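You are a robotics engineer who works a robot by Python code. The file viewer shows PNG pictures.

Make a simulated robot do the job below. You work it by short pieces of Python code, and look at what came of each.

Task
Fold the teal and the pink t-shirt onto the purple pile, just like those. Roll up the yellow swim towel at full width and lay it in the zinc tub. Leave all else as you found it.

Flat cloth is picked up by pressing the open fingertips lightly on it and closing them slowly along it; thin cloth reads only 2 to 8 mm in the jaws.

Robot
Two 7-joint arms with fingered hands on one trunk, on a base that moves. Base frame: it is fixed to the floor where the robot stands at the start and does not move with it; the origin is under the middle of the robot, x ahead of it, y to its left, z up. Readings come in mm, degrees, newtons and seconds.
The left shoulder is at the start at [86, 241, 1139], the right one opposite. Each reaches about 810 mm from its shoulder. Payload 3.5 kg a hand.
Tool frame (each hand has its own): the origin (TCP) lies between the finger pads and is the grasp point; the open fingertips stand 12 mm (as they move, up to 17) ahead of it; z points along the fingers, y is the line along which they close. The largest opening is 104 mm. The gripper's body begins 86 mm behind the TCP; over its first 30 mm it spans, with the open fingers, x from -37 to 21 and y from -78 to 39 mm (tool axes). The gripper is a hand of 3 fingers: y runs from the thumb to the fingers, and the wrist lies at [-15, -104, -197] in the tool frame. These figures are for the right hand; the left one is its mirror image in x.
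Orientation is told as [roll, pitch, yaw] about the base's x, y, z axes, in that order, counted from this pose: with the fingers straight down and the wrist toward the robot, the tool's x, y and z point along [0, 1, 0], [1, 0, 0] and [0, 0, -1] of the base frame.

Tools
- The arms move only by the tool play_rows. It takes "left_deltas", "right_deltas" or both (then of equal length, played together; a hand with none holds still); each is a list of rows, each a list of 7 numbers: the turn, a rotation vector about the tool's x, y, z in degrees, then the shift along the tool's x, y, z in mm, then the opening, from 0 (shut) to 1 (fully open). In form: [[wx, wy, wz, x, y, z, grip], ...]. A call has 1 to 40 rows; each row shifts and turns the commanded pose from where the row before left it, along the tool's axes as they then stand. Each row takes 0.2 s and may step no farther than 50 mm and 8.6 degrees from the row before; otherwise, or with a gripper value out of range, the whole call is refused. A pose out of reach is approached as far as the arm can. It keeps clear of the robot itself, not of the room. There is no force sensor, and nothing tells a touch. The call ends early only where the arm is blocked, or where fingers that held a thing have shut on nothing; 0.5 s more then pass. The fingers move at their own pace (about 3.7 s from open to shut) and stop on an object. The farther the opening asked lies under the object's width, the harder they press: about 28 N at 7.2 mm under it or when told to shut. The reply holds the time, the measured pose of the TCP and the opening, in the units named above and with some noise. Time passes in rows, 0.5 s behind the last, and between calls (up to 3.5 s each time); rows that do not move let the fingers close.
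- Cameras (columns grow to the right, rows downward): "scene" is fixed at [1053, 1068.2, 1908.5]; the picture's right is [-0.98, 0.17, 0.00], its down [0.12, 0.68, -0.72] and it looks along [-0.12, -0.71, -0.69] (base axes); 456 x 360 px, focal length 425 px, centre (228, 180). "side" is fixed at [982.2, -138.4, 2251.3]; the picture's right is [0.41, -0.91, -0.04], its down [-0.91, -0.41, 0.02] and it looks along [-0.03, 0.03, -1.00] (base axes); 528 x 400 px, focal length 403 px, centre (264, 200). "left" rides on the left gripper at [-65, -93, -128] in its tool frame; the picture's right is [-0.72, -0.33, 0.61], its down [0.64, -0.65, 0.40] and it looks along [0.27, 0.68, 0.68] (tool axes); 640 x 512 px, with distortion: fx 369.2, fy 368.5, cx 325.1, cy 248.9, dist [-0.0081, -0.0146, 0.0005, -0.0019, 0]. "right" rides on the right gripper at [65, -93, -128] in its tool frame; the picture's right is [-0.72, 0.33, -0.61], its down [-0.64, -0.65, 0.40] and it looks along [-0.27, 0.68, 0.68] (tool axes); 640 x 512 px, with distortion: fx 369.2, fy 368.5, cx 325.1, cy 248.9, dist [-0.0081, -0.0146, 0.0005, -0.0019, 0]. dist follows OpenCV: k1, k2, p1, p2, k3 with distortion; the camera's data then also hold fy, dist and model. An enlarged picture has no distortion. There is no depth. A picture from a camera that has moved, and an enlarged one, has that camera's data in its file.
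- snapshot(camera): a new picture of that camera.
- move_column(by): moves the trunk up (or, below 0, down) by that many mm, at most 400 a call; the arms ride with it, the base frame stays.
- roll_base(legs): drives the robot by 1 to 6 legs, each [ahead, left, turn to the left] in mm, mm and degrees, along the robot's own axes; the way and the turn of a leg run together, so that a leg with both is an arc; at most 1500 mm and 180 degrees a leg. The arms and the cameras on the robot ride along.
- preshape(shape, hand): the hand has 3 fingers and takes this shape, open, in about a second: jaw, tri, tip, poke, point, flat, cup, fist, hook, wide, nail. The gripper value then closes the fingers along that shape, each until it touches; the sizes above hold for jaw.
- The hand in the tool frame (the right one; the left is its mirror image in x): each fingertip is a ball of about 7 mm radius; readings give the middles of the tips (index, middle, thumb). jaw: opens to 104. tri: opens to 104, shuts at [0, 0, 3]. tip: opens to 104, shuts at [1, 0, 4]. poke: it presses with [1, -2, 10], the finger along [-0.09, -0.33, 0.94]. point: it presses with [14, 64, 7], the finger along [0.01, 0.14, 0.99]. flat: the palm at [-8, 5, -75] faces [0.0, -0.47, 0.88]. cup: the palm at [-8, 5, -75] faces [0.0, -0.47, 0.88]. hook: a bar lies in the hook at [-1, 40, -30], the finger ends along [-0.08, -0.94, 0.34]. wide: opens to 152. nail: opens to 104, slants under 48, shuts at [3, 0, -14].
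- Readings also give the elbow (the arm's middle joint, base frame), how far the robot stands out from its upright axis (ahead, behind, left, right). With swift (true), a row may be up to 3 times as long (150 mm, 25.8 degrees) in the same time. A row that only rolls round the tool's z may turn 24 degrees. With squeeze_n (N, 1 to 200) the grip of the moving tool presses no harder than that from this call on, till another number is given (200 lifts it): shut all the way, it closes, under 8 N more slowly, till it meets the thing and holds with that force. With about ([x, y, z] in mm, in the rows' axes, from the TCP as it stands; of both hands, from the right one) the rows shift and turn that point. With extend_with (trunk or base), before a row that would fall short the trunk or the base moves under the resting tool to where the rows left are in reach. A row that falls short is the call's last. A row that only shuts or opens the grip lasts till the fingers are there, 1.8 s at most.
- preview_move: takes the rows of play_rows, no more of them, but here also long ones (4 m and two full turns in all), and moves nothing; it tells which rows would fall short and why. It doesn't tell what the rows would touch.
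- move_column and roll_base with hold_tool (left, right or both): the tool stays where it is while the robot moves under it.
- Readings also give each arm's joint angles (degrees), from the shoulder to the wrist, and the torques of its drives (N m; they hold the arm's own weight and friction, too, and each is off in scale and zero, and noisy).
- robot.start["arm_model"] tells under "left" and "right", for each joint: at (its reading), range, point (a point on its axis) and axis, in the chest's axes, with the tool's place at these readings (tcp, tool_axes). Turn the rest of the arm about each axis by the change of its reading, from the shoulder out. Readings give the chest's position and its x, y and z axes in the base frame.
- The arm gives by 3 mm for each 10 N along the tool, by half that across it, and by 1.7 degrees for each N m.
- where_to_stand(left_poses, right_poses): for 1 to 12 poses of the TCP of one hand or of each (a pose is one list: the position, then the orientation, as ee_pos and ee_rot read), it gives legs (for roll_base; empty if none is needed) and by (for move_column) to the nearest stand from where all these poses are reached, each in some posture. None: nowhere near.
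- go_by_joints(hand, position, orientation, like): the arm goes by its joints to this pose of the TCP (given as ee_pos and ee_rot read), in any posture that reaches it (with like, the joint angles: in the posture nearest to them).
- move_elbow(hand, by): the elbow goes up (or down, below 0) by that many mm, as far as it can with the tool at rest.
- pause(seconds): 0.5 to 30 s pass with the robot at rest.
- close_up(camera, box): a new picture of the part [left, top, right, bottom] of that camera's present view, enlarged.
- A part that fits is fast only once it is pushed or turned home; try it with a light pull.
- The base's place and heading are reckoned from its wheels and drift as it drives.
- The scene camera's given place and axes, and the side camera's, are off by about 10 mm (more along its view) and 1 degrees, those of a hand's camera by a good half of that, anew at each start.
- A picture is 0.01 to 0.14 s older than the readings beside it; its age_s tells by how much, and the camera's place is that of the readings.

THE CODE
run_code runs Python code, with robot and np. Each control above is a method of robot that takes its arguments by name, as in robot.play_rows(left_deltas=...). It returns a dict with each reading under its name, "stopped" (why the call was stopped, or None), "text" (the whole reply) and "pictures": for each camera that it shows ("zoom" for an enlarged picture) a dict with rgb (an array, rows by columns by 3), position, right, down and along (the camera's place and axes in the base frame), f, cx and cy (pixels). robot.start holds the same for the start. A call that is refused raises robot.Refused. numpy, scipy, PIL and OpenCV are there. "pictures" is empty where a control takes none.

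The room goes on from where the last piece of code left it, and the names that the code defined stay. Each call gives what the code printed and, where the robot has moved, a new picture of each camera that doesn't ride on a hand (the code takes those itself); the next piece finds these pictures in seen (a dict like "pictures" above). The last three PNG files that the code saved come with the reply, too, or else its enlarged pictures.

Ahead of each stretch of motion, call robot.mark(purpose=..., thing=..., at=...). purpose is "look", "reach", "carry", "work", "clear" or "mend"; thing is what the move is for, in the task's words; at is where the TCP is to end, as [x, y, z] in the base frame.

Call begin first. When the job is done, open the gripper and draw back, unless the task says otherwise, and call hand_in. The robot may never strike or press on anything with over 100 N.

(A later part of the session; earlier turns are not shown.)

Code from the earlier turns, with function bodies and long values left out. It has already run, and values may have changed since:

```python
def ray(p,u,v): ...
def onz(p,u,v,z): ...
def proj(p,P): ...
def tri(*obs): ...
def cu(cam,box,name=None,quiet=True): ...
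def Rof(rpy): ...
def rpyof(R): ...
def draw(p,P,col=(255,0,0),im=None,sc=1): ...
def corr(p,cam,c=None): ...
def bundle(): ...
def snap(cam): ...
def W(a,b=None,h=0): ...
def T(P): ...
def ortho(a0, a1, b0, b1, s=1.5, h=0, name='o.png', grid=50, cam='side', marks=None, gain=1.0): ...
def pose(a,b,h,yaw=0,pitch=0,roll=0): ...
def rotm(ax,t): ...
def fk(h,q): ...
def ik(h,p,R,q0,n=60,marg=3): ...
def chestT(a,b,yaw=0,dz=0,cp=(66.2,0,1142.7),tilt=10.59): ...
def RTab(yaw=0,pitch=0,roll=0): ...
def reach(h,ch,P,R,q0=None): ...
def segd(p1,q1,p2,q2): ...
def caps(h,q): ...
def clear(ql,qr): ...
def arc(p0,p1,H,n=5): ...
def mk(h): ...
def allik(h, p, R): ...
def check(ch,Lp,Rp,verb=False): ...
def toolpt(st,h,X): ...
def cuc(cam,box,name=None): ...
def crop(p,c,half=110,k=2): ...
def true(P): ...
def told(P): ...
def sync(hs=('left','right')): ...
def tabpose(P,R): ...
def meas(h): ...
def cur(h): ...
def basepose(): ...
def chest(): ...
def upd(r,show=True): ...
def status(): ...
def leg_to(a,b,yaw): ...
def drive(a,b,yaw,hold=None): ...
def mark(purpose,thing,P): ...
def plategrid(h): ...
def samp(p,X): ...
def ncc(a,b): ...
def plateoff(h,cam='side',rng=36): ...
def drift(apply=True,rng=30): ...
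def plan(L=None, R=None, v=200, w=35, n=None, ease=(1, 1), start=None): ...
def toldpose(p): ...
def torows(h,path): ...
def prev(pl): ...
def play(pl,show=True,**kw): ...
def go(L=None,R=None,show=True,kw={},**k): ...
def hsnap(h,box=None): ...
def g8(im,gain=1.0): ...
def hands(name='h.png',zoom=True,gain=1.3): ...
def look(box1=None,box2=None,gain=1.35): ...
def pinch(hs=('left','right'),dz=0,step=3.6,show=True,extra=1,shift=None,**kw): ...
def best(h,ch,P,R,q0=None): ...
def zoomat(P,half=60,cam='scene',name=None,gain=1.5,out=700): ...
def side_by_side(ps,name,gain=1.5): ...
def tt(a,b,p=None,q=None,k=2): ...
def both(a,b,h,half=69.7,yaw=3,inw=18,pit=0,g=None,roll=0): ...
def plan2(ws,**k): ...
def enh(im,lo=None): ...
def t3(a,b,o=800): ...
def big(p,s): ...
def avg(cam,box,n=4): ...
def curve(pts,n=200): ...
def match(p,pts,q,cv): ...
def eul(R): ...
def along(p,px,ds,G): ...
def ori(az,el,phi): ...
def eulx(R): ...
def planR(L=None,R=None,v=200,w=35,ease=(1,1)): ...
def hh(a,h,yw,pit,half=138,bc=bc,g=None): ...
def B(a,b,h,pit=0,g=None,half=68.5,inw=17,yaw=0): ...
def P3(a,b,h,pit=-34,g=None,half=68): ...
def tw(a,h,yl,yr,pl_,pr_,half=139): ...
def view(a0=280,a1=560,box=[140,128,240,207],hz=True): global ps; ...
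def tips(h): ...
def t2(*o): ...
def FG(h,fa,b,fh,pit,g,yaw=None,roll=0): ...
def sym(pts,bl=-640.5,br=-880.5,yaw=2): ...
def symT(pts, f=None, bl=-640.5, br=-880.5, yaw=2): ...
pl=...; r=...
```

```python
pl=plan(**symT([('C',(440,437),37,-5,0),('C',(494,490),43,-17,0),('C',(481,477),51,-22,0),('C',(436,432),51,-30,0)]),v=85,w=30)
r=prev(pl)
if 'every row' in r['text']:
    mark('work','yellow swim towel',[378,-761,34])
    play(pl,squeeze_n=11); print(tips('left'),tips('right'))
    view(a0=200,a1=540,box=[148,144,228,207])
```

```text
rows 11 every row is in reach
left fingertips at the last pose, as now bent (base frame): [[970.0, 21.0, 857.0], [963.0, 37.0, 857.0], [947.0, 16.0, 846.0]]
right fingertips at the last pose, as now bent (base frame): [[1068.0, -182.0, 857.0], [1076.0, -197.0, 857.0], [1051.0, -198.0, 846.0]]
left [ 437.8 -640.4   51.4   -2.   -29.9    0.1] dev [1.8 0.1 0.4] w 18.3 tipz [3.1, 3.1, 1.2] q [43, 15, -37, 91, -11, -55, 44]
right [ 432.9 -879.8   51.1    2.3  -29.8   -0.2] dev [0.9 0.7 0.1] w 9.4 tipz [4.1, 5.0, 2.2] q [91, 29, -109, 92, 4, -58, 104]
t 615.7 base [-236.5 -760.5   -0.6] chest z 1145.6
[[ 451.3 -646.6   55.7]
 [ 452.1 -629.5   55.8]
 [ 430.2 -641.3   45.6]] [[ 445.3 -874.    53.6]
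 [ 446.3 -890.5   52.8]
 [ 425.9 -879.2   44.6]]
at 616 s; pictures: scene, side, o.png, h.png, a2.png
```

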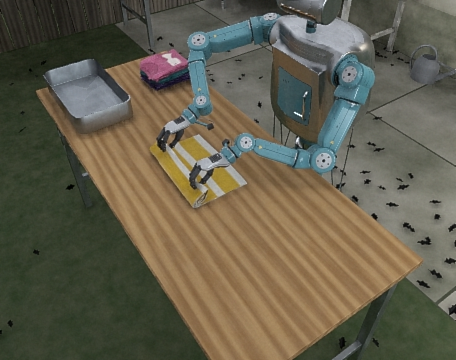

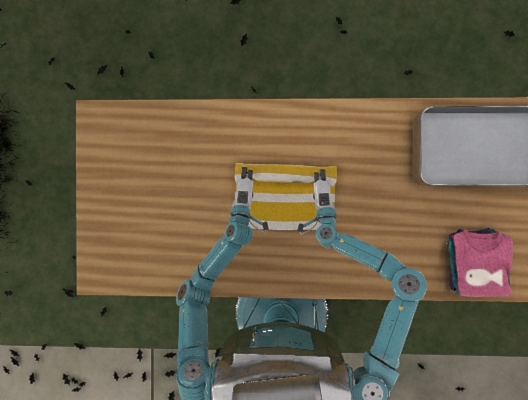

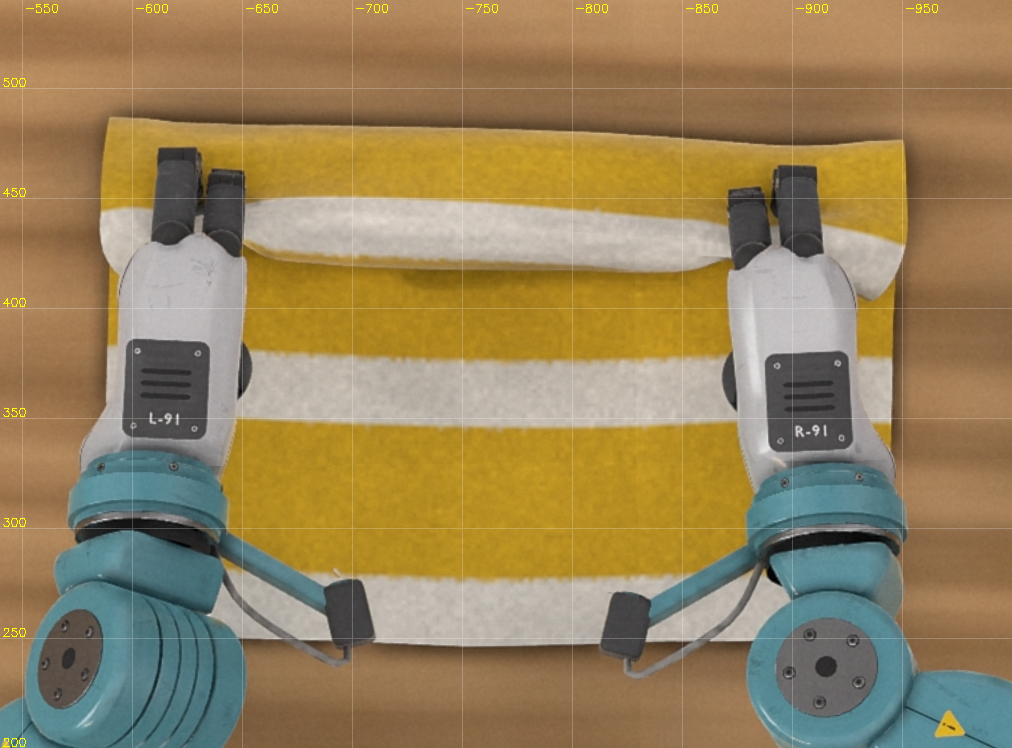

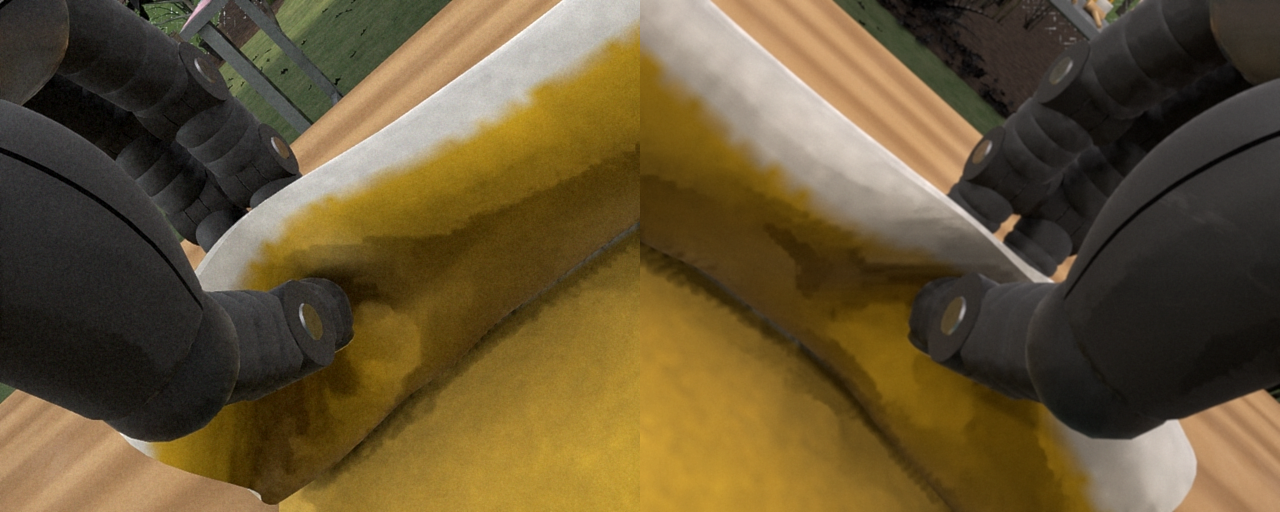

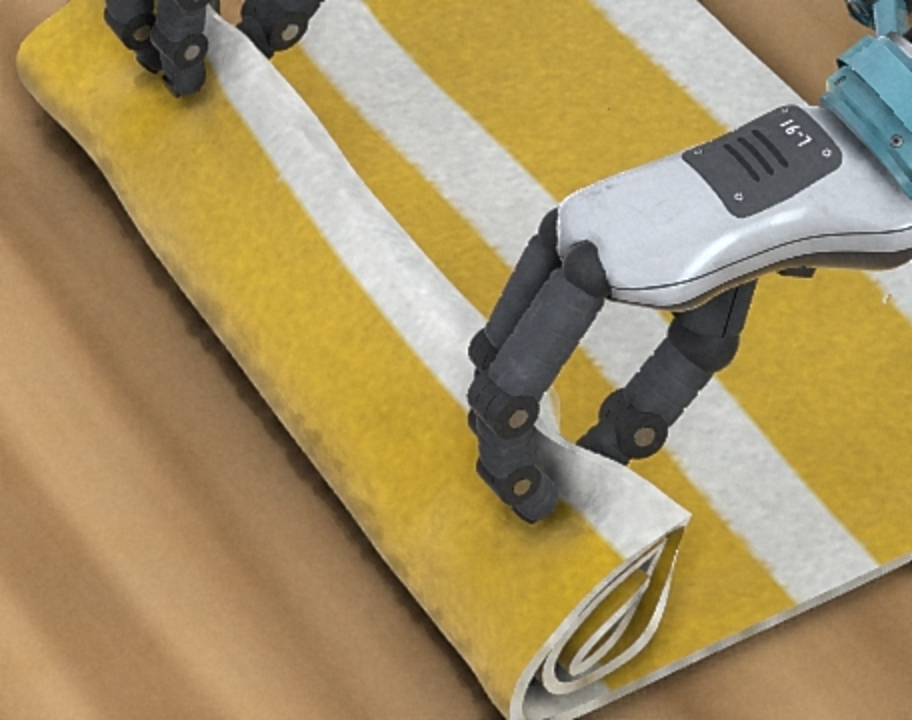

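```python
pl=plan(**symT([('C',(412,409),43,-38,0),('C',(388,386),32,-44,0),('F',(399,396),39,-31,0.26),('F',(400,397),44,-17,0.42),('F',428,68,2,0.46),('T',406,60,12,0.48)]),v=75,w=32)
r=prev(pl)
if 'every row' in r['text']:
    play(pl,squeeze_n=11); print(tips('left'),tips('right'))
    view(a0=200,a1=540,box=[150,144,230,207])
```

```text
rows 20 every row is in reach
left fingertips at the last pose, as now bent (base frame): [[970.0, 22.0, 851.0], [963.0, 37.0, 851.0], [947.0, 16.0, 858.0]]
right fingertips at the last pose, as now bent (base frame): [[1070.0, -181.0, 850.0], [1079.0, -197.0, 849.0], [1054.0, -196.0, 857.0]]
left [ 438.2 -640.5   56.1   -2.3   11.9   -0.2] dev [1.1 0.  0.5] w 49.3 tipz [3.7, 4.0, 3.7] q [71, 4, -35, 54, 23, -83, 23]
right [ 438.1 -879.    55.7    2.1   11.8   -0.1] dev [1.  1.5 0.1] w 48.9 tipz [4.4, 3.9, 3.8] q [98, 13, -102, 52, 79, -59, 42]
t 620.2 base [-236.5 -760.5   -0.6] chest z 1146.3
[[ 467.2 -648.2   46.2]
 [ 469.2 -630.5   45.5]
 [ 405.5 -639.2   59.2]] [[ 467.3 -872.    45. ]
 [ 468.9 -888.9   45.4]
 [ 404.8 -880.3   58.8]]
at 620 s; pictures: scene, side, o.png, h.png, a2.png
```

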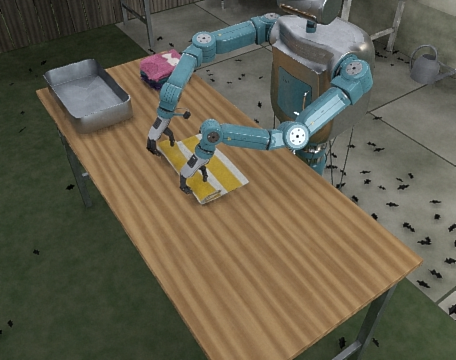

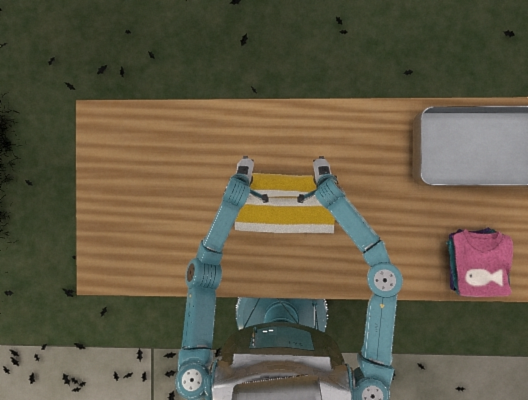

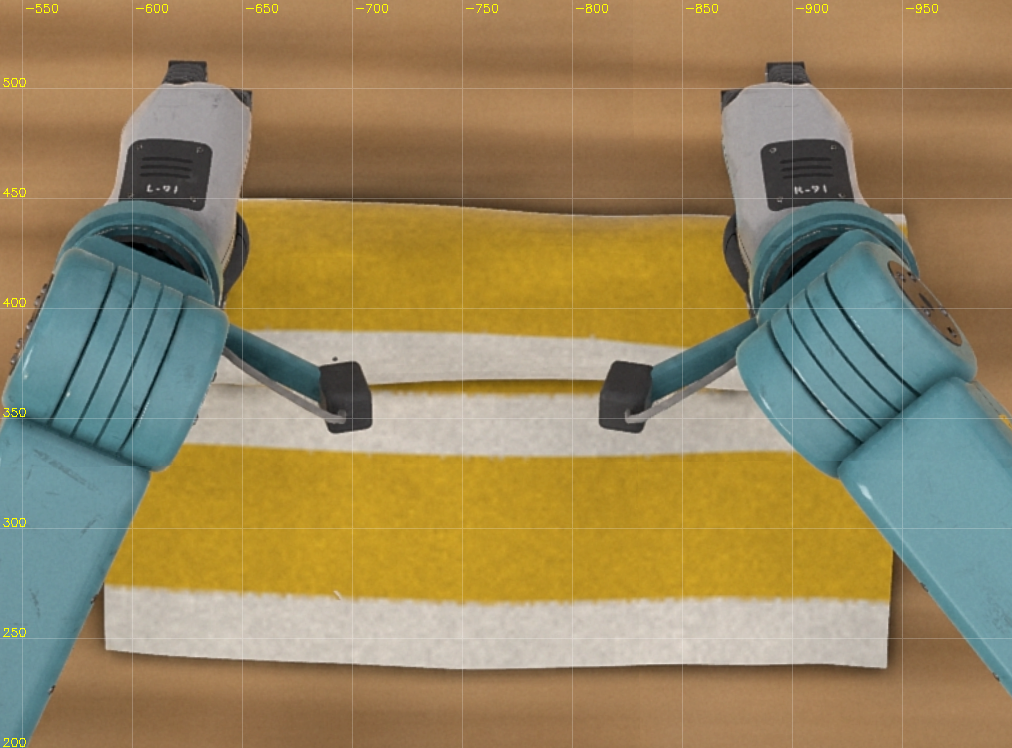

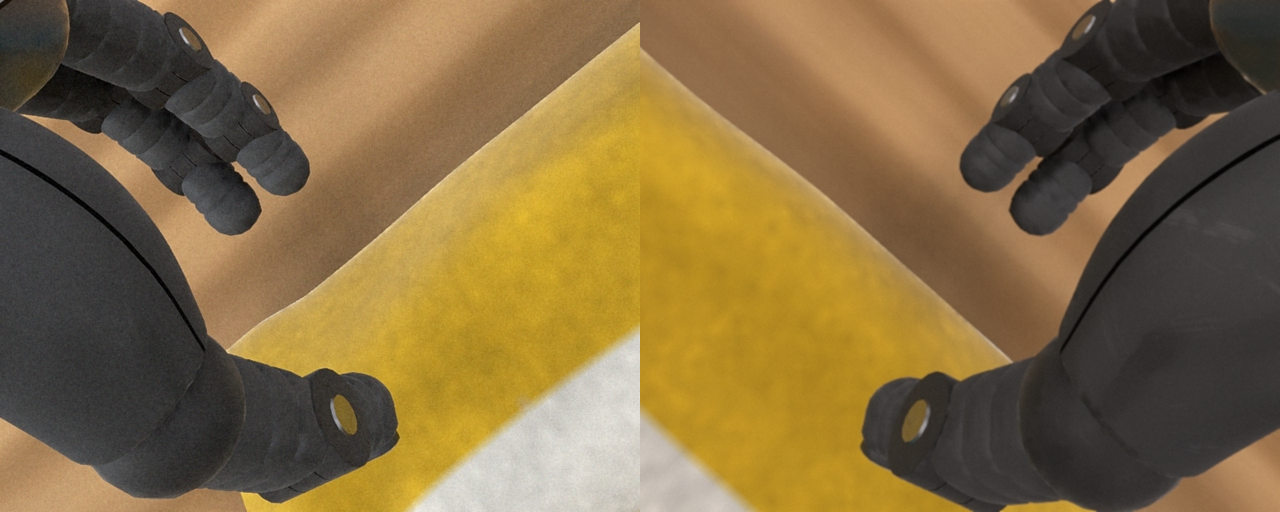

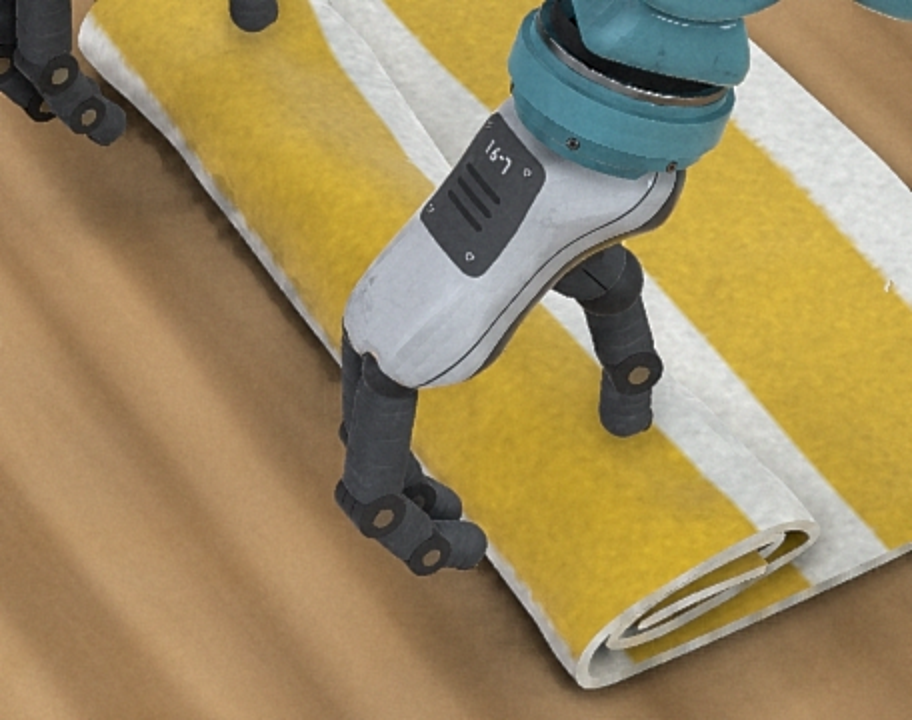

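```python
pl=plan(**symT([('T',(400,394),45,13,0.48),('T',(398,391),30.5,14.5,0.48)]),v=60,w=30)
r=prev(pl)
if 'every row' in r['text']:
    mark('work','yellow swim towel',[400,-761,33])
    play(pl,squeeze_n=11); print(tips('left'),tips('right'))
    pl=plan(**symT([('T',(398,391),29.8,19,0.34),('T',(399,392),29.6,17,0.24),('T',(393,386),29.6,9,0.0)]),v=40,w=20,n=12)
    r=prev(pl)
    if 'every row' in r['text']:
        play(pl,squeeze_n=11); print(tips('left'),tips('right'))
    view(a0=200,a1=540,box=[150,144,230,207])
```

```text
rows 5 every row is in reach
left fingertips at the last pose, as now bent (base frame): [[977.0, 25.0, 814.0], [971.0, 40.0, 814.0], [918.0, 4.0, 831.0]]
right fingertips at the last pose, as now bent (base frame): [[1072.0, -179.0, 814.0], [1081.0, -194.0, 814.0], [1021.0, -214.0, 831.0]]
left [ 429.9 -640.8   24.6   -2.2   14.6   -0.1] dev [ 0.9 -0.3 -0.2] w 49.6 tipz [3.7, 4.0, 3.7] q [70, 3, -35, 50, 23, -81, 22]
right [ 423.1 -879.    25.5    2.    14.6    0. ] dev [1.2 1.5 0.7] w 49.0 tipz [4.4, 3.9, 3.8] q [95, 13, -102, 52, 79, -59, 42]
t 622.3 base [-236.5 -760.5   -0.6] chest z 1146.3
[[ 458.4 -648.5   13.3]
 [ 460.3 -630.8   12.6]
 [ 397.3 -639.6   29.3]] [[ 451.8 -872.1   13.4]
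 [ 453.3 -889.    13.7]
 [ 389.9 -880.3   30.2]]
rows 12 every row is in reach
left fingertips at the last pose, as now bent (base frame): [[950.0, 11.0, 823.0], [944.0, 27.0, 823.0], [891.0, -10.0, 834.0]]
right fingertips at the last pose, as now bent (base frame): [[1046.0, -193.0, 823.0], [1055.0, -207.0, 823.0], [993.0, -228.0, 834.0]]
left [ 399.6 -640.5   31.3   -2.     8.9    0.1] dev [1.3 0.  0.3] w 20.9 tipz [3.2, 3.2, 1.4] q [60, 9, -35, 73, 20, -87, 29]
right [ 392.4 -879.    31.9    1.9    8.9    0. ] dev [1.1 1.5 0.9] w 21.8 tipz [2.8, 3.0, 0.8] q [99, 22, -108, 75, 68, -56, 62]
t 625.1 base [-236.5 -760.5   -0.6] chest z 1146.0
[[ 414.3 -647.1   25.7]
 [ 416.4 -629.9   25.5]
 [ 385.3 -641.3   32.1]] [[ 406.6 -873.6   26.8]
 [ 409.3 -889.8   26.3]
 [ 379.2 -878.6   33.2]]
at 625 s; pictures: scene, side, o.png, h.png, a2.png
```

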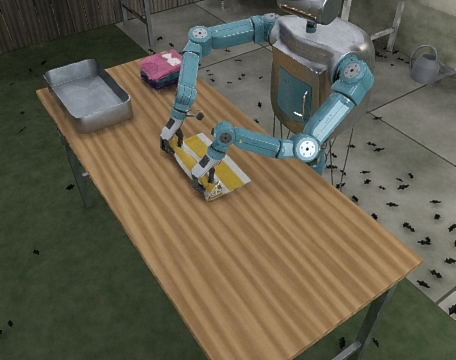

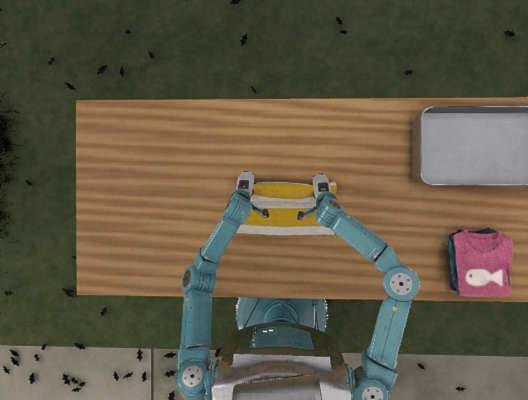

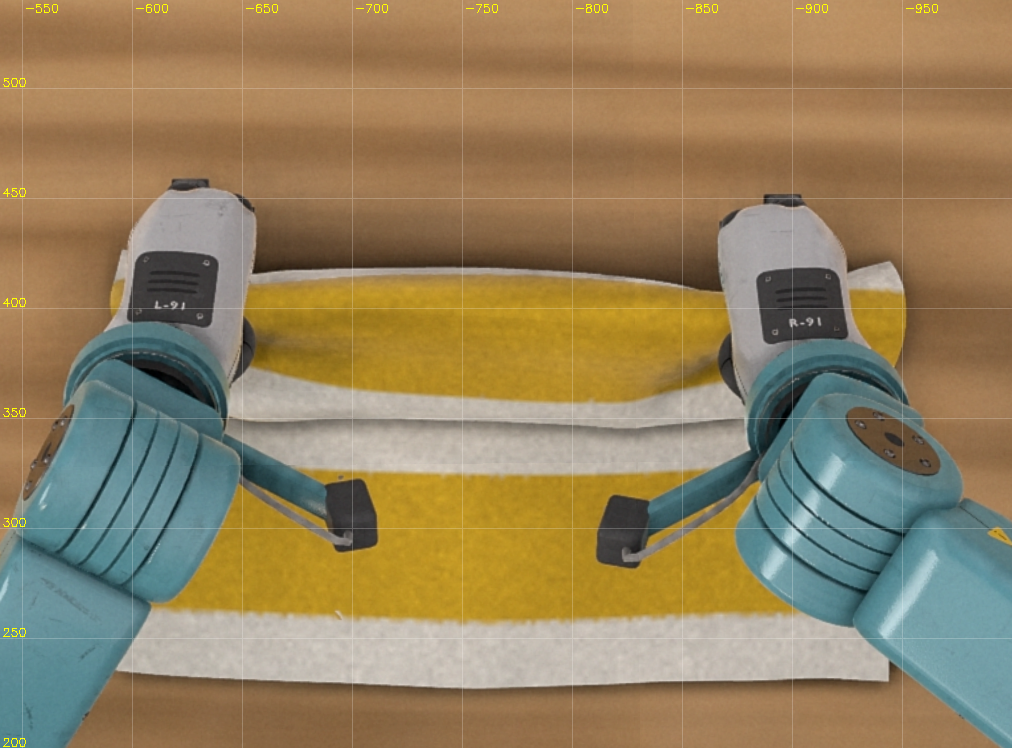

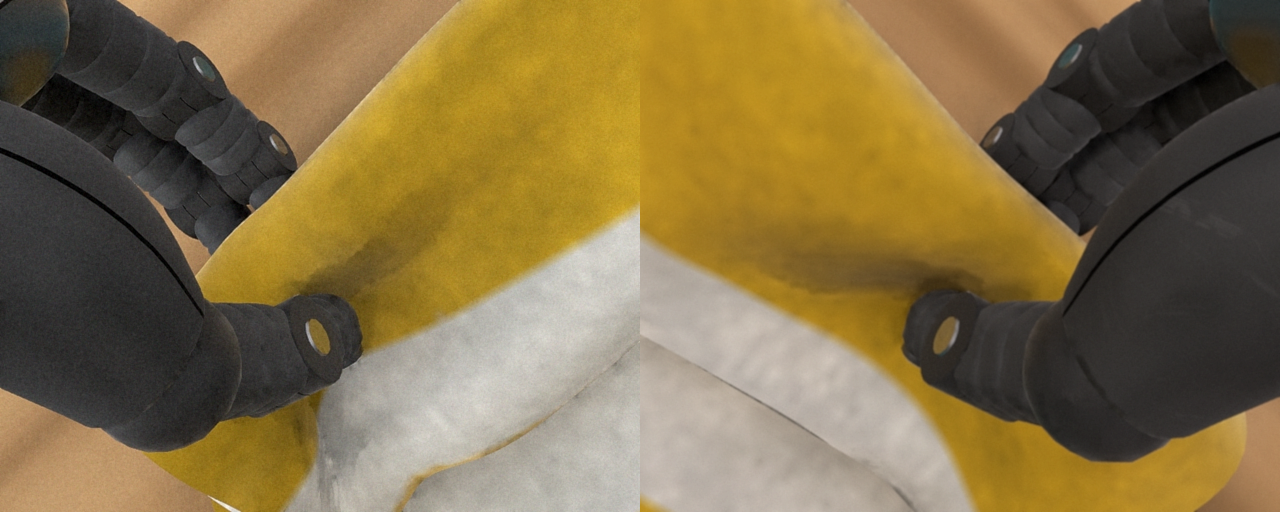

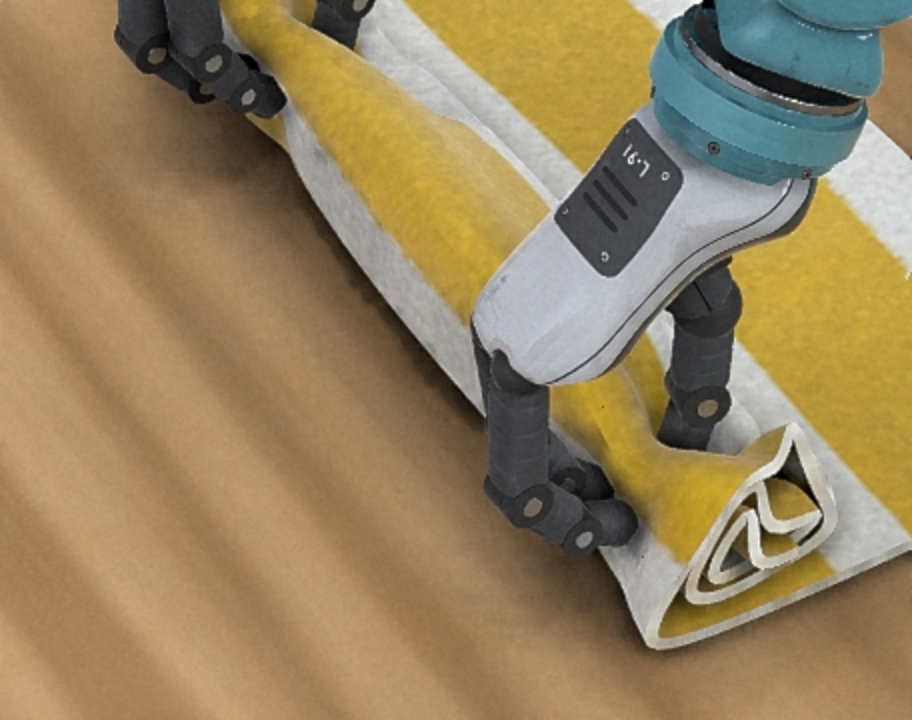

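```python
status()
pl=plan(**symT([('C',(435,430),38,-3,0),('C',(492,489),44,-16,0),('C',(479,476),52,-22,0),('C',(436,434),53,-30,0)]),v=85,w=30)
r=prev(pl)
if 'every row' in r['text']:
    mark('work','yellow swim towel',[380,-761,36])
    play(pl,squeeze_n=11); print(tips('left'),tips('right'))
    view(a0=200,a1=540,box=[148,146,228,209])
```

```text
left [ 399.6 -640.5   31.3   -2.     8.9    0.1] dev [1.3 0.  0.3] w 20.9 tipz [3.2, 3.2, 1.4] q [60, 9, -35, 73, 20, -87, 29]
right [ 392.4 -879.    31.9    1.9    8.9    0. ] dev [1.1 1.5 0.9] w 21.8 tipz [2.8, 3.0, 0.8] q [99, 22, -108, 75, 68, -56, 62]
t 625.1 base [-236.5 -760.5   -0.6] chest z 1146.0
rows 12 every row is in reach
left fingertips at the last pose, as now bent (base frame): [[971.0, 22.0, 859.0], [965.0, 38.0, 860.0], [945.0, 16.0, 845.0]]
right fingertips at the last pose, as now bent (base frame): [[1071.0, -182.0, 859.0], [1080.0, -195.0, 860.0], [1050.0, -198.0, 846.0]]
left [ 437.  -640.3   52.6   -2.1  -30.     0.1] dev [ 1.   0.2 -0.4] w 18.8 tipz [4.8, 3.4, 1.3] q [43, 15, -38, 92, -11, -56, 45]
right [ 435.  -879.4   53.3    1.8  -30.    -0.1] dev [1.  1.1 0.3] w 17.6 tipz [4.0, 4.3, 2.1] q [90, 29, -107, 91, 3, -58, 102]
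t 628.0 base [-236.5 -760.5   -0.6] chest z 1146.2
[[ 451.1 -646.1   55.3]
 [ 452.6 -629.2   57.5]
 [ 424.7 -640.7   44. ]] [[ 450.8 -872.6   57.9]
 [ 451.3 -889.9   57.5]
 [ 425.9 -878.7   45.6]]
at 628 s; pictures: scene, side, o.png, h.png, a2.png
```

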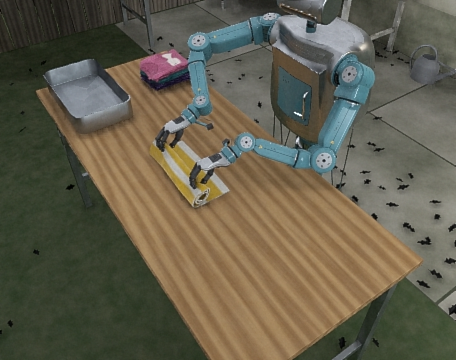

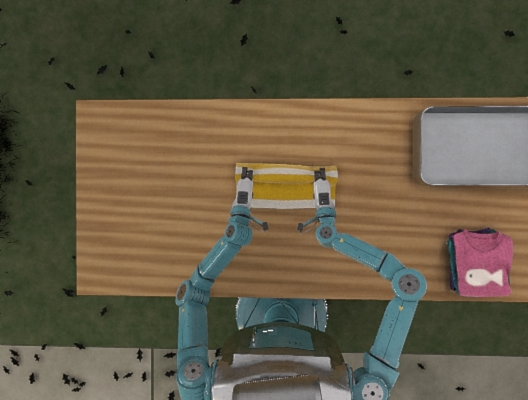

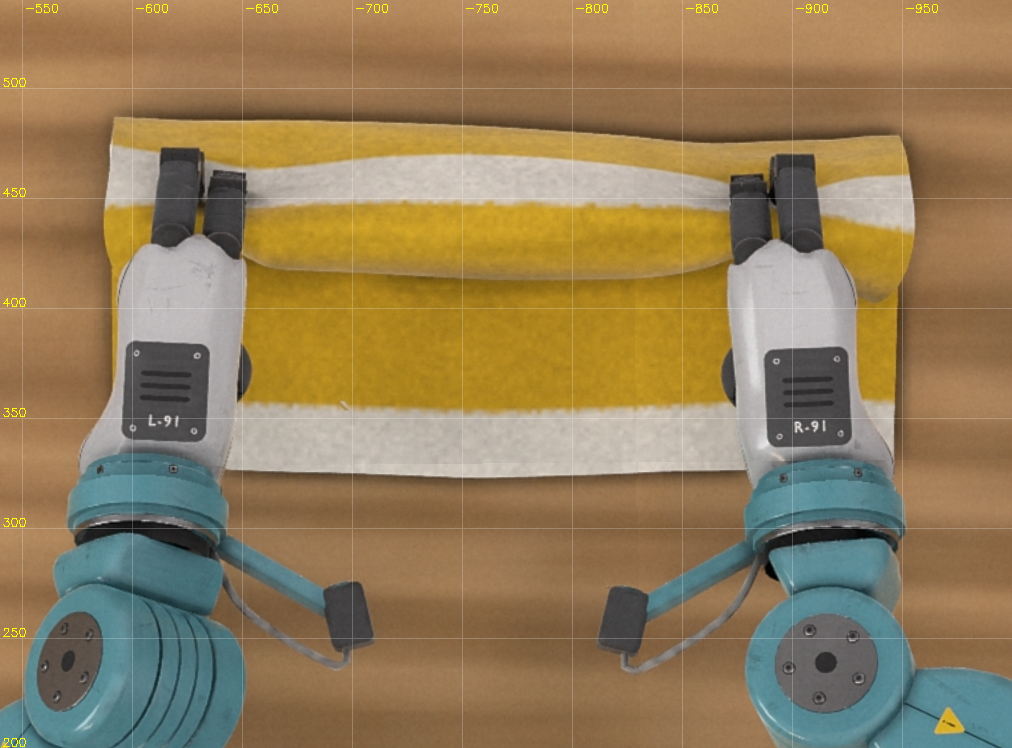

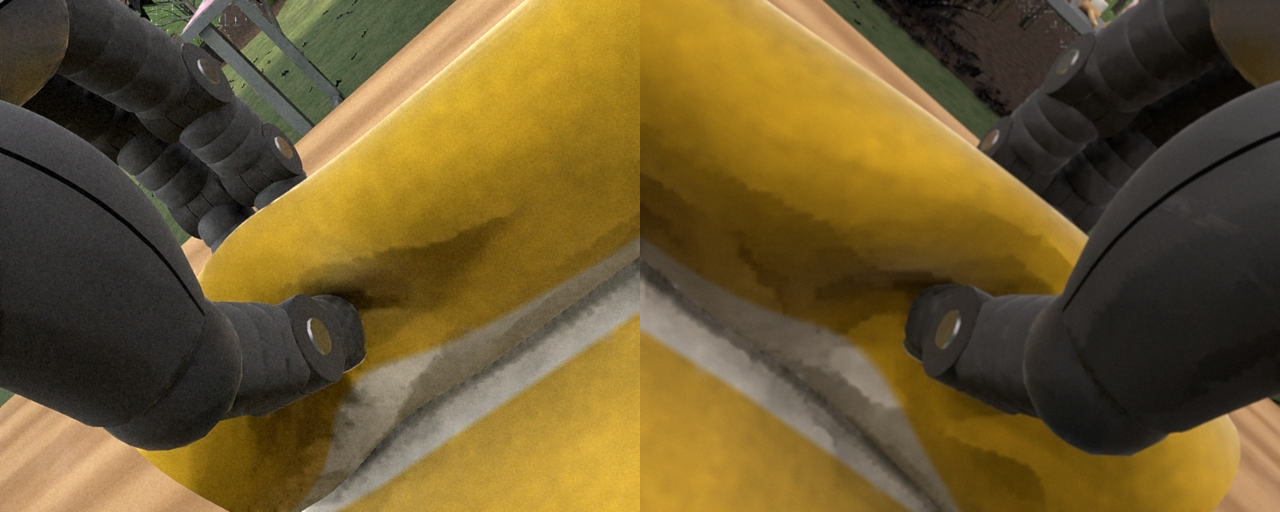

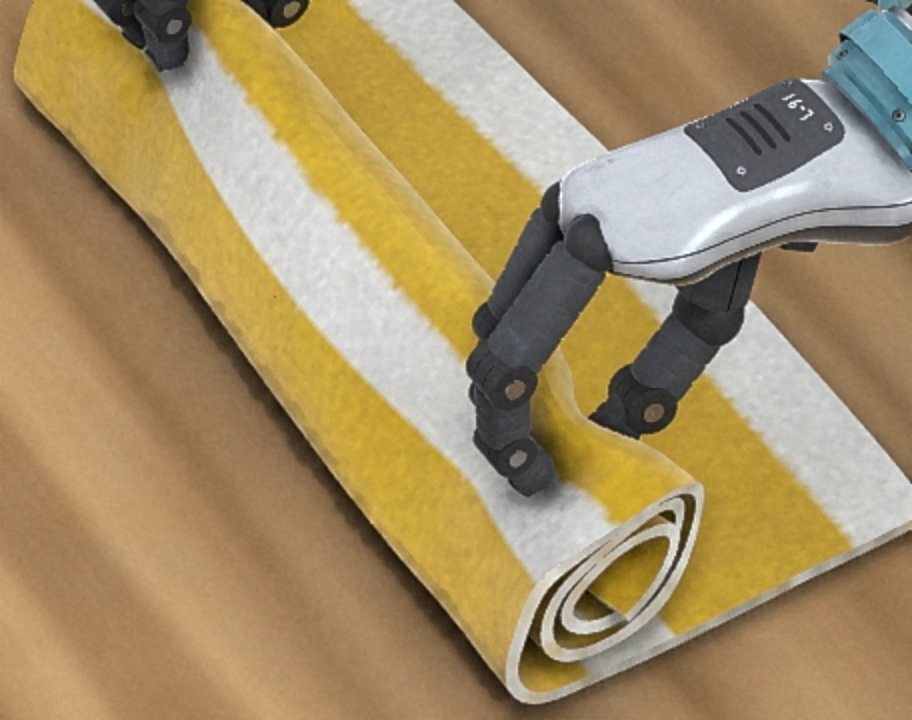

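```python
pl=plan(**symT([('C',(416,414),45,-38,0),('C',(397,395),35,-44,0),('F',(410,408),44,-31,0.30),('F',(412,410),49,-17,0.46),('F',436,74,2,0.5),('T',412,66,11,0.52)]),v=75,w=32)
r=prev(pl)
if 'every row' in r['text']:
    play(pl,squeeze_n=11); print(tips('left'),tips('right'))
    view(a0=260,a1=540,box=[150,144,230,207])
```

```text
rows 20 every row is in reach
left fingertips at the last pose, as now bent (base frame): [[977.0, 26.0, 856.0], [972.0, 42.0, 857.0], [950.0, 18.0, 864.0]]
right fingertips at the last pose, as now bent (base frame): [[1081.0, -176.0, 856.0], [1089.0, -190.0, 856.0], [1060.0, -193.0, 863.0]]
left [ 446.1 -639.8   61.    -2.3   11.1   -0.2] dev [ 0.7  0.7 -0.7] w 52.8 tipz [3.9, 4.0, 2.4] q [73, 4, -36, 52, 24, -82, 23]
right [ 446.6 -879.    62.3    2.    11.     0. ] dev [1.2 1.5 0.6] w 52.5 tipz [3.4, 3.7, 2.9] q [97, 12, -100, 50, 78, -59, 41]
t 632.4 base [-236.5 -760.5   -0.6] chest z 1146.5
[[ 477.7 -646.6   50.8]
 [ 478.3 -630.6   50.6]
 [ 411.9 -639.2   65.3]] [[ 478.8 -870.5   52.5]
 [ 479.9 -888.9   52.1]
 [ 412.2 -879.9   66. ]]
at 632 s; pictures: scene, side, o.png, h.png, a2.png
```

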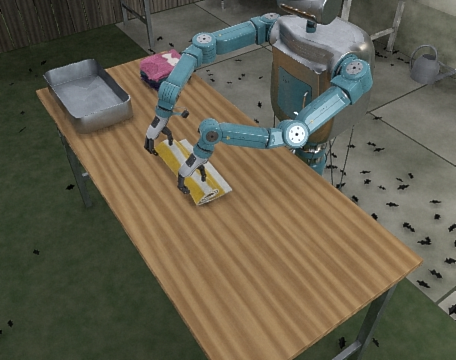

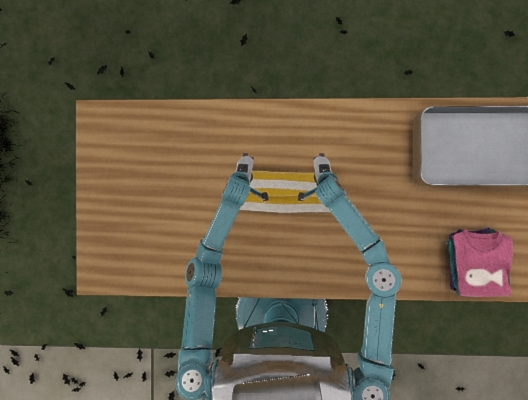

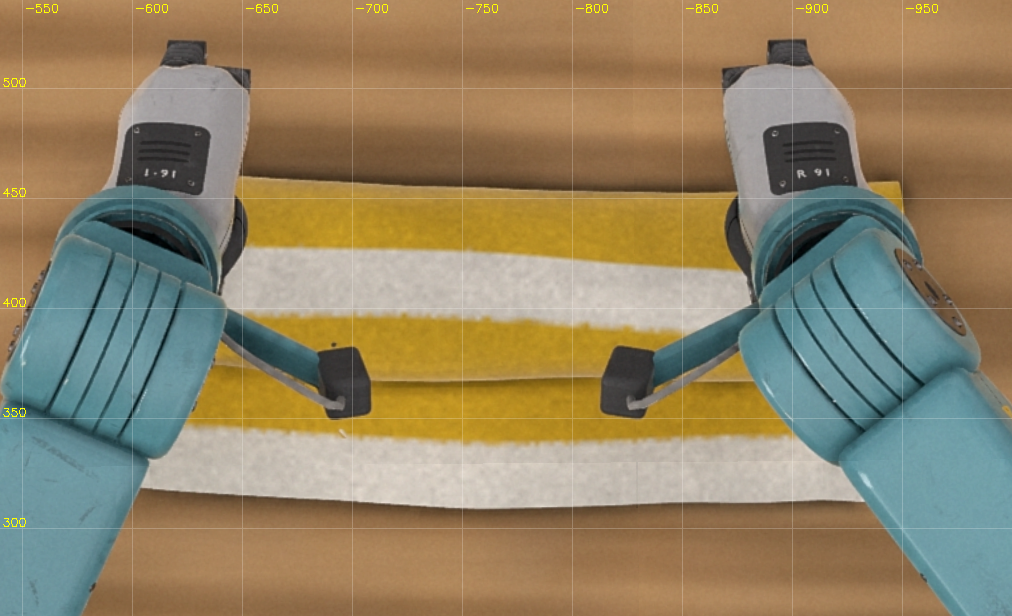

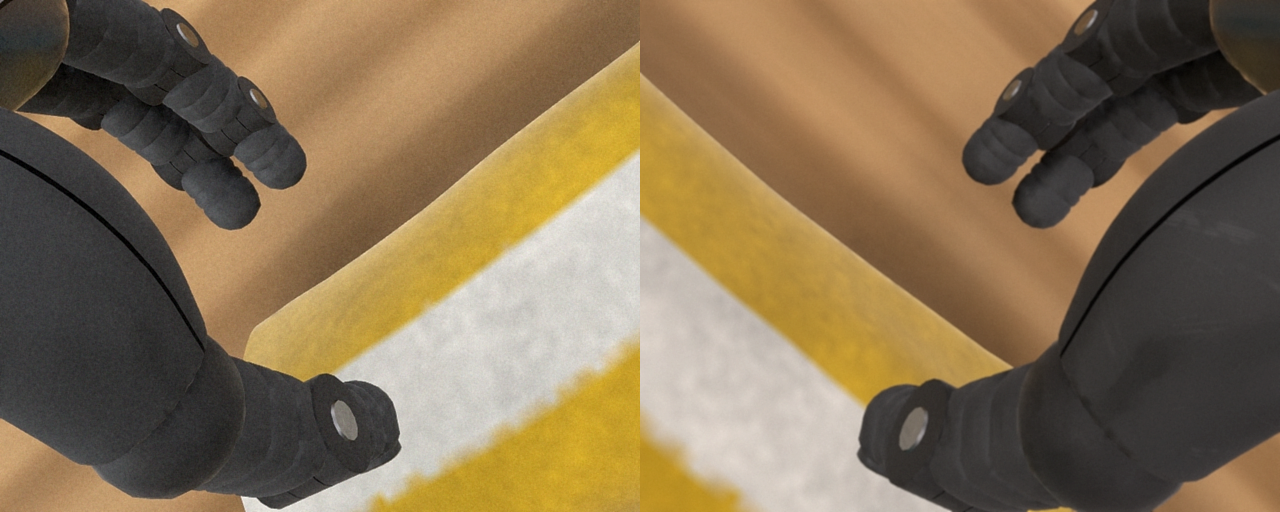

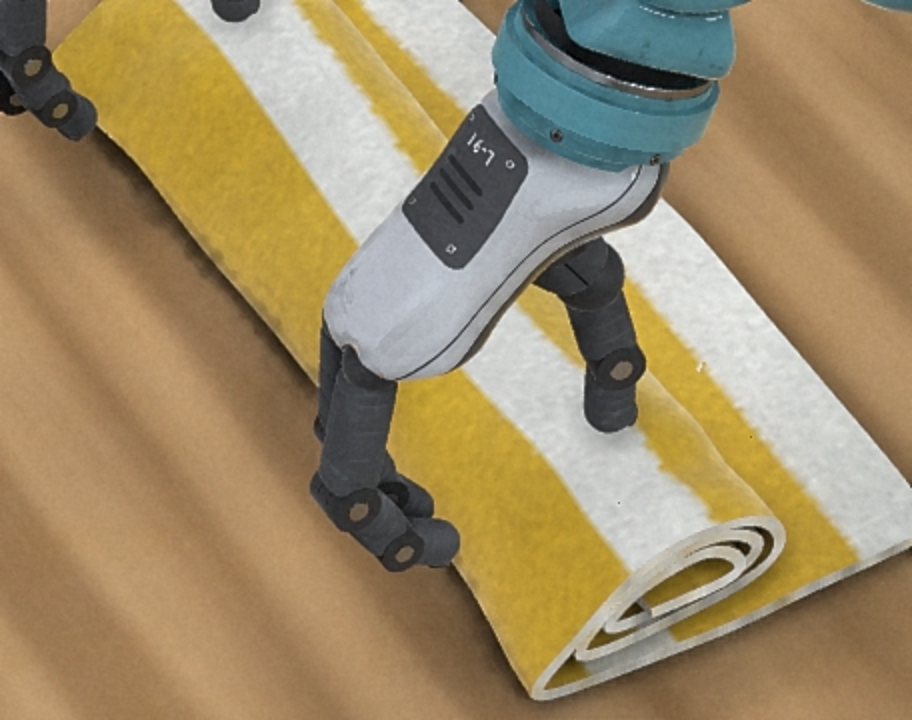

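```python
pl=plan(**symT([('T',(411,406),49,13,0.49),('T',(409,403),32.5,15.5,0.49)]),v=60,w=30)
r=prev(pl)
if 'every row' in r['text']:
    mark('work','yellow swim towel',[410,-761,34])
    play(pl,squeeze_n=11); print(tips('left'),tips('right'))
    pl=plan(**symT([('T',(409,403),32,20,0.37),('T',(410,404),31.8,19,0.25),('T',(404,398),31.8,10,0.0)]),v=40,w=20,n=12)
    r=prev(pl)
    if 'every row' in r['text']:
        play(pl,squeeze_n=11); print(tips('left'),tips('right'))
    view(a0=260,a1=540,box=[150,144,230,207])
```

```text
rows 6 every row is in reach
left fingertips at the last pose, as now bent (base frame): [[990.0, 31.0, 814.0], [983.0, 47.0, 814.0], [928.0, 9.0, 833.0]]
right fingertips at the last pose, as now bent (base frame): [[1085.0, -172.0, 815.0], [1094.0, -187.0, 814.0], [1032.0, -209.0, 833.0]]
left [ 441.8 -640.3   27.3   -2.1   15.2   -0. ] dev [1.4 0.2 1.2] w 51.9 tipz [3.9, 3.4, 2.4] q [74, 1, -36, 41, 25, -78, 21]
right [ 435.2 -879.4   27.4    1.9   15.3   -0.1] dev [0.9 1.1 1.3] w 51.8 tipz [4.2, 3.2, 2.9] q [93, 9, -99, 43, 80, -60, 36]
t 634.0 base [-236.5 -760.5   -0.6] chest z 1146.6
[[ 472.9 -647.2   14.8]
 [ 473.4 -630.6   15.3]
 [ 408.1 -639.7   34. ]] [[ 465.7 -872.1   14.6]
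 [ 466.2 -889.6   15.7]
 [ 401.2 -880.2   33.7]]
rows 12 every row is in reach
left fingertips at the last pose, as now bent (base frame): [[962.0, 17.0, 825.0], [955.0, 33.0, 825.0], [900.0, -5.0, 837.0]]
right fingertips at the last pose, as now bent (base frame): [[1059.0, -186.0, 825.0], [1067.0, -201.0, 825.0], [1004.0, -223.0, 837.0]]
left [ 411.3 -640.2   34.3   -2.2   10.2    0. ] dev [2.  0.3 1.2] w 21.1 tipz [3.7, 3.0, 1.6] q [64, 8, -36, 68, 22, -85, 28]
right [ 404.7 -879.3   33.8    2.    10.     0. ] dev [1.4 1.2 0.7] w 19.2 tipz [3.2, 3.6, 1.7] q [98, 20, -105, 69, 70, -57, 56]
t 637.2 base [-236.5 -760.5   -0.6] chest z 1145.4
[[ 426.2 -646.6   27.8]
 [ 426.2 -629.8   28.6]
 [ 396.7 -640.7   35.3]] [[ 416.5 -873.5   28.4]
 [ 420.4 -890.    27.4]
 [ 392.5 -878.1   34.2]]
at 637 s; pictures: scene, side, o.png, h.png, a2.png
```

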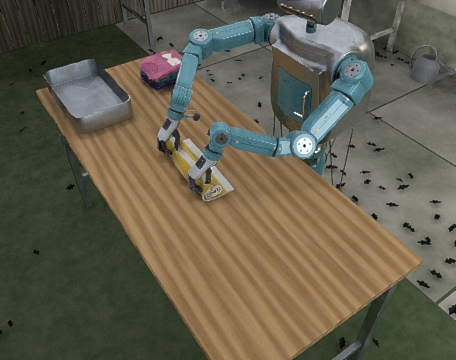

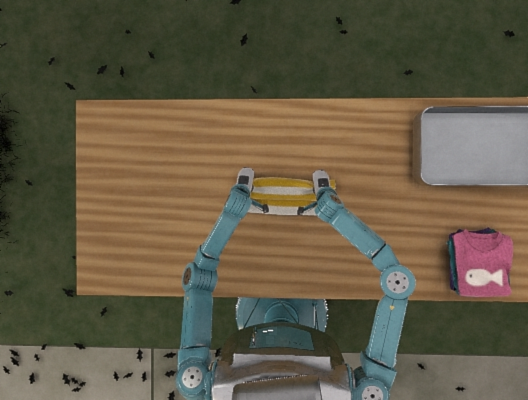

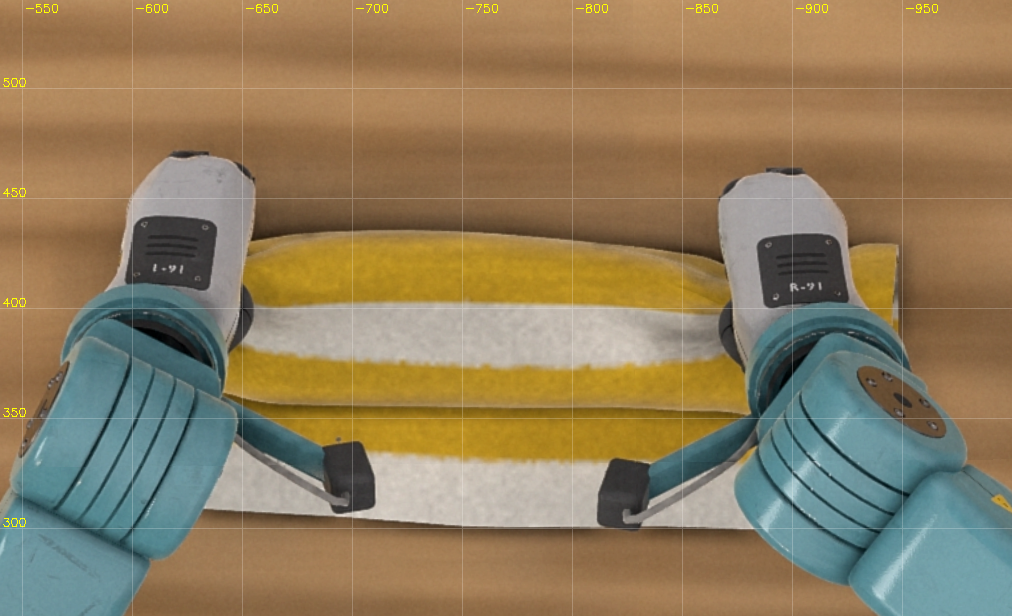

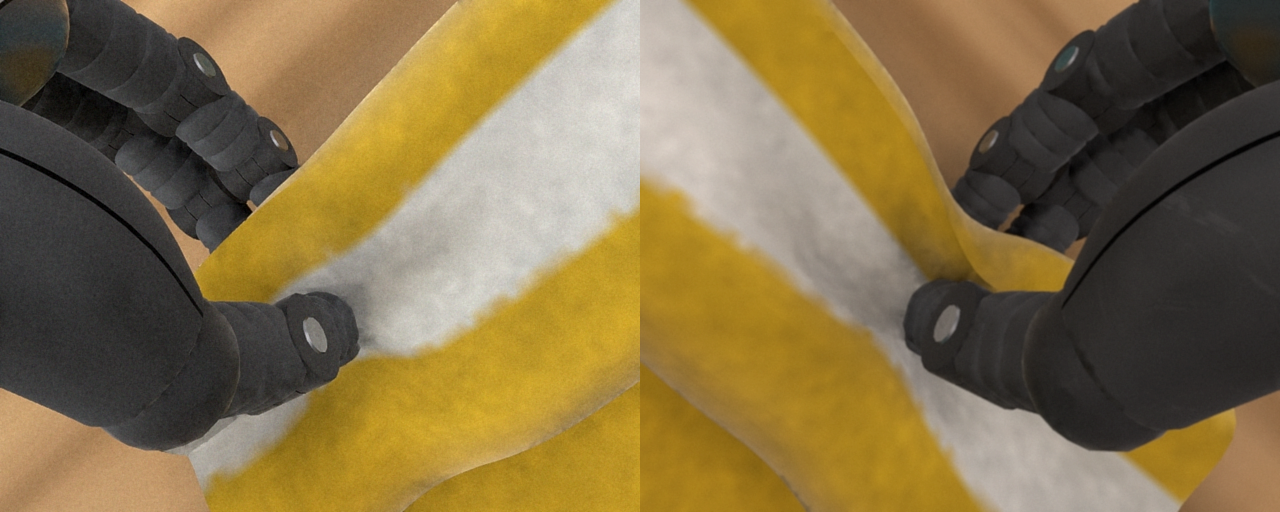

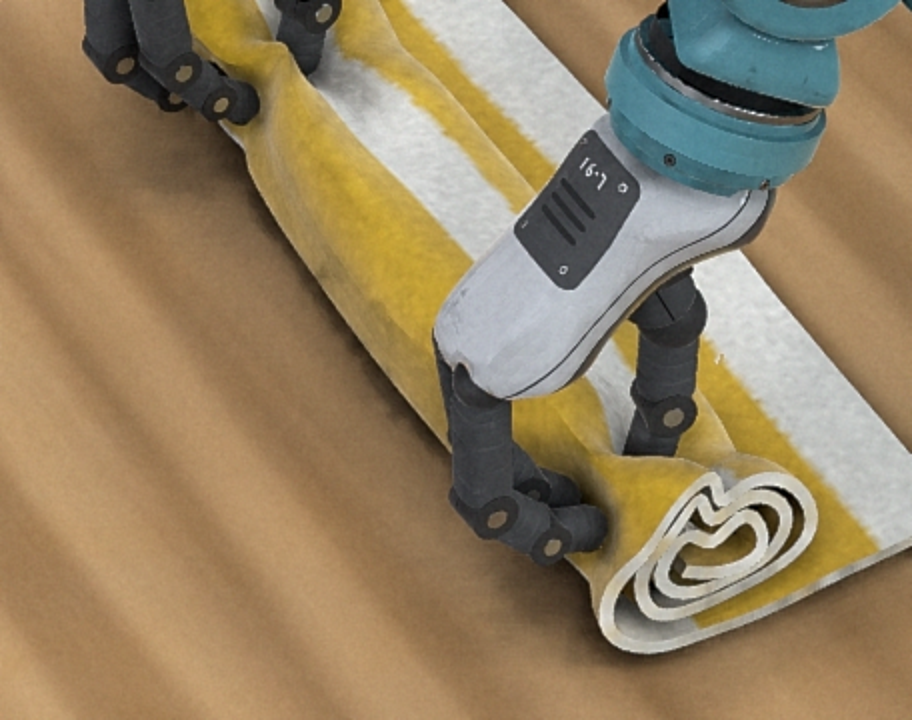

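```python
status()
pl=plan(**symT([('C',(430,426),42,0,0),('C',(447,445),48,-10,0),('C',(438,436),56,-18,0),('C',(396,395),56,-30,0)]),v=85,w=30)
r=prev(pl)
if 'every row' in r['text']:
    mark('work','yellow swim towel',[355,-761,36])
    play(pl,squeeze_n=11); print(tips('left'),tips('right'))
    view(a0=240,a1=520,box=[152,146,232,209])
```

```text
left [ 411.3 -640.2   34.3   -2.2   10.2    0. ] dev [2.  0.3 1.2] w 21.1 tipz [3.7, 3.0, 1.6] q [64, 8, -36, 68, 22, -85, 28]
right [ 404.7 -879.3   33.8    2.    10.     0. ] dev [1.4 1.2 0.7] w 19.2 tipz [3.2, 3.6, 1.7] q [98, 20, -105, 69, 70, -57, 56]
t 637.2 base [-236.5 -760.5   -0.6] chest z 1145.4
rows 10 every row is in reach
left fingertips at the last pose, as now bent (base frame): [[935.0, 5.0, 862.0], [928.0, 20.0, 862.0], [909.0, -1.0, 848.0]]
right fingertips at the last pose, as now bent (base frame): [[1034.0, -199.0, 861.0], [1045.0, -213.0, 863.0], [1017.0, -213.0, 849.0]]
left [ 397.6 -640.1   56.1   -2.   -30.2   -0.1] dev [1.6 0.4 0.1] w 19.0 tipz [2.3, 2.7, 0.9] q [39, 19, -40, 102, -12, -61, 47]
right [ 395.8 -879.2   56.7    2.2  -30.1    0. ] dev [0.8 1.3 0.7] w 15.7 tipz [3.2, 3.9, 0.8] q [90, 32, -108, 102, 2, -65, 104]
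t 639.6 base [-236.5 -760.5   -0.6] chest z 1146.2
[[ 410.7 -646.4   61.2]
 [ 411.7 -629.1   60.9]
 [ 386.8 -640.5   48.8]] [[ 408.2 -873.3   60.3]
 [ 411.1 -889.6   60.8]
 [ 387.2 -878.4   50.8]]
at 643 s; pictures: scene, side, o.png, h.png, a2.png
```

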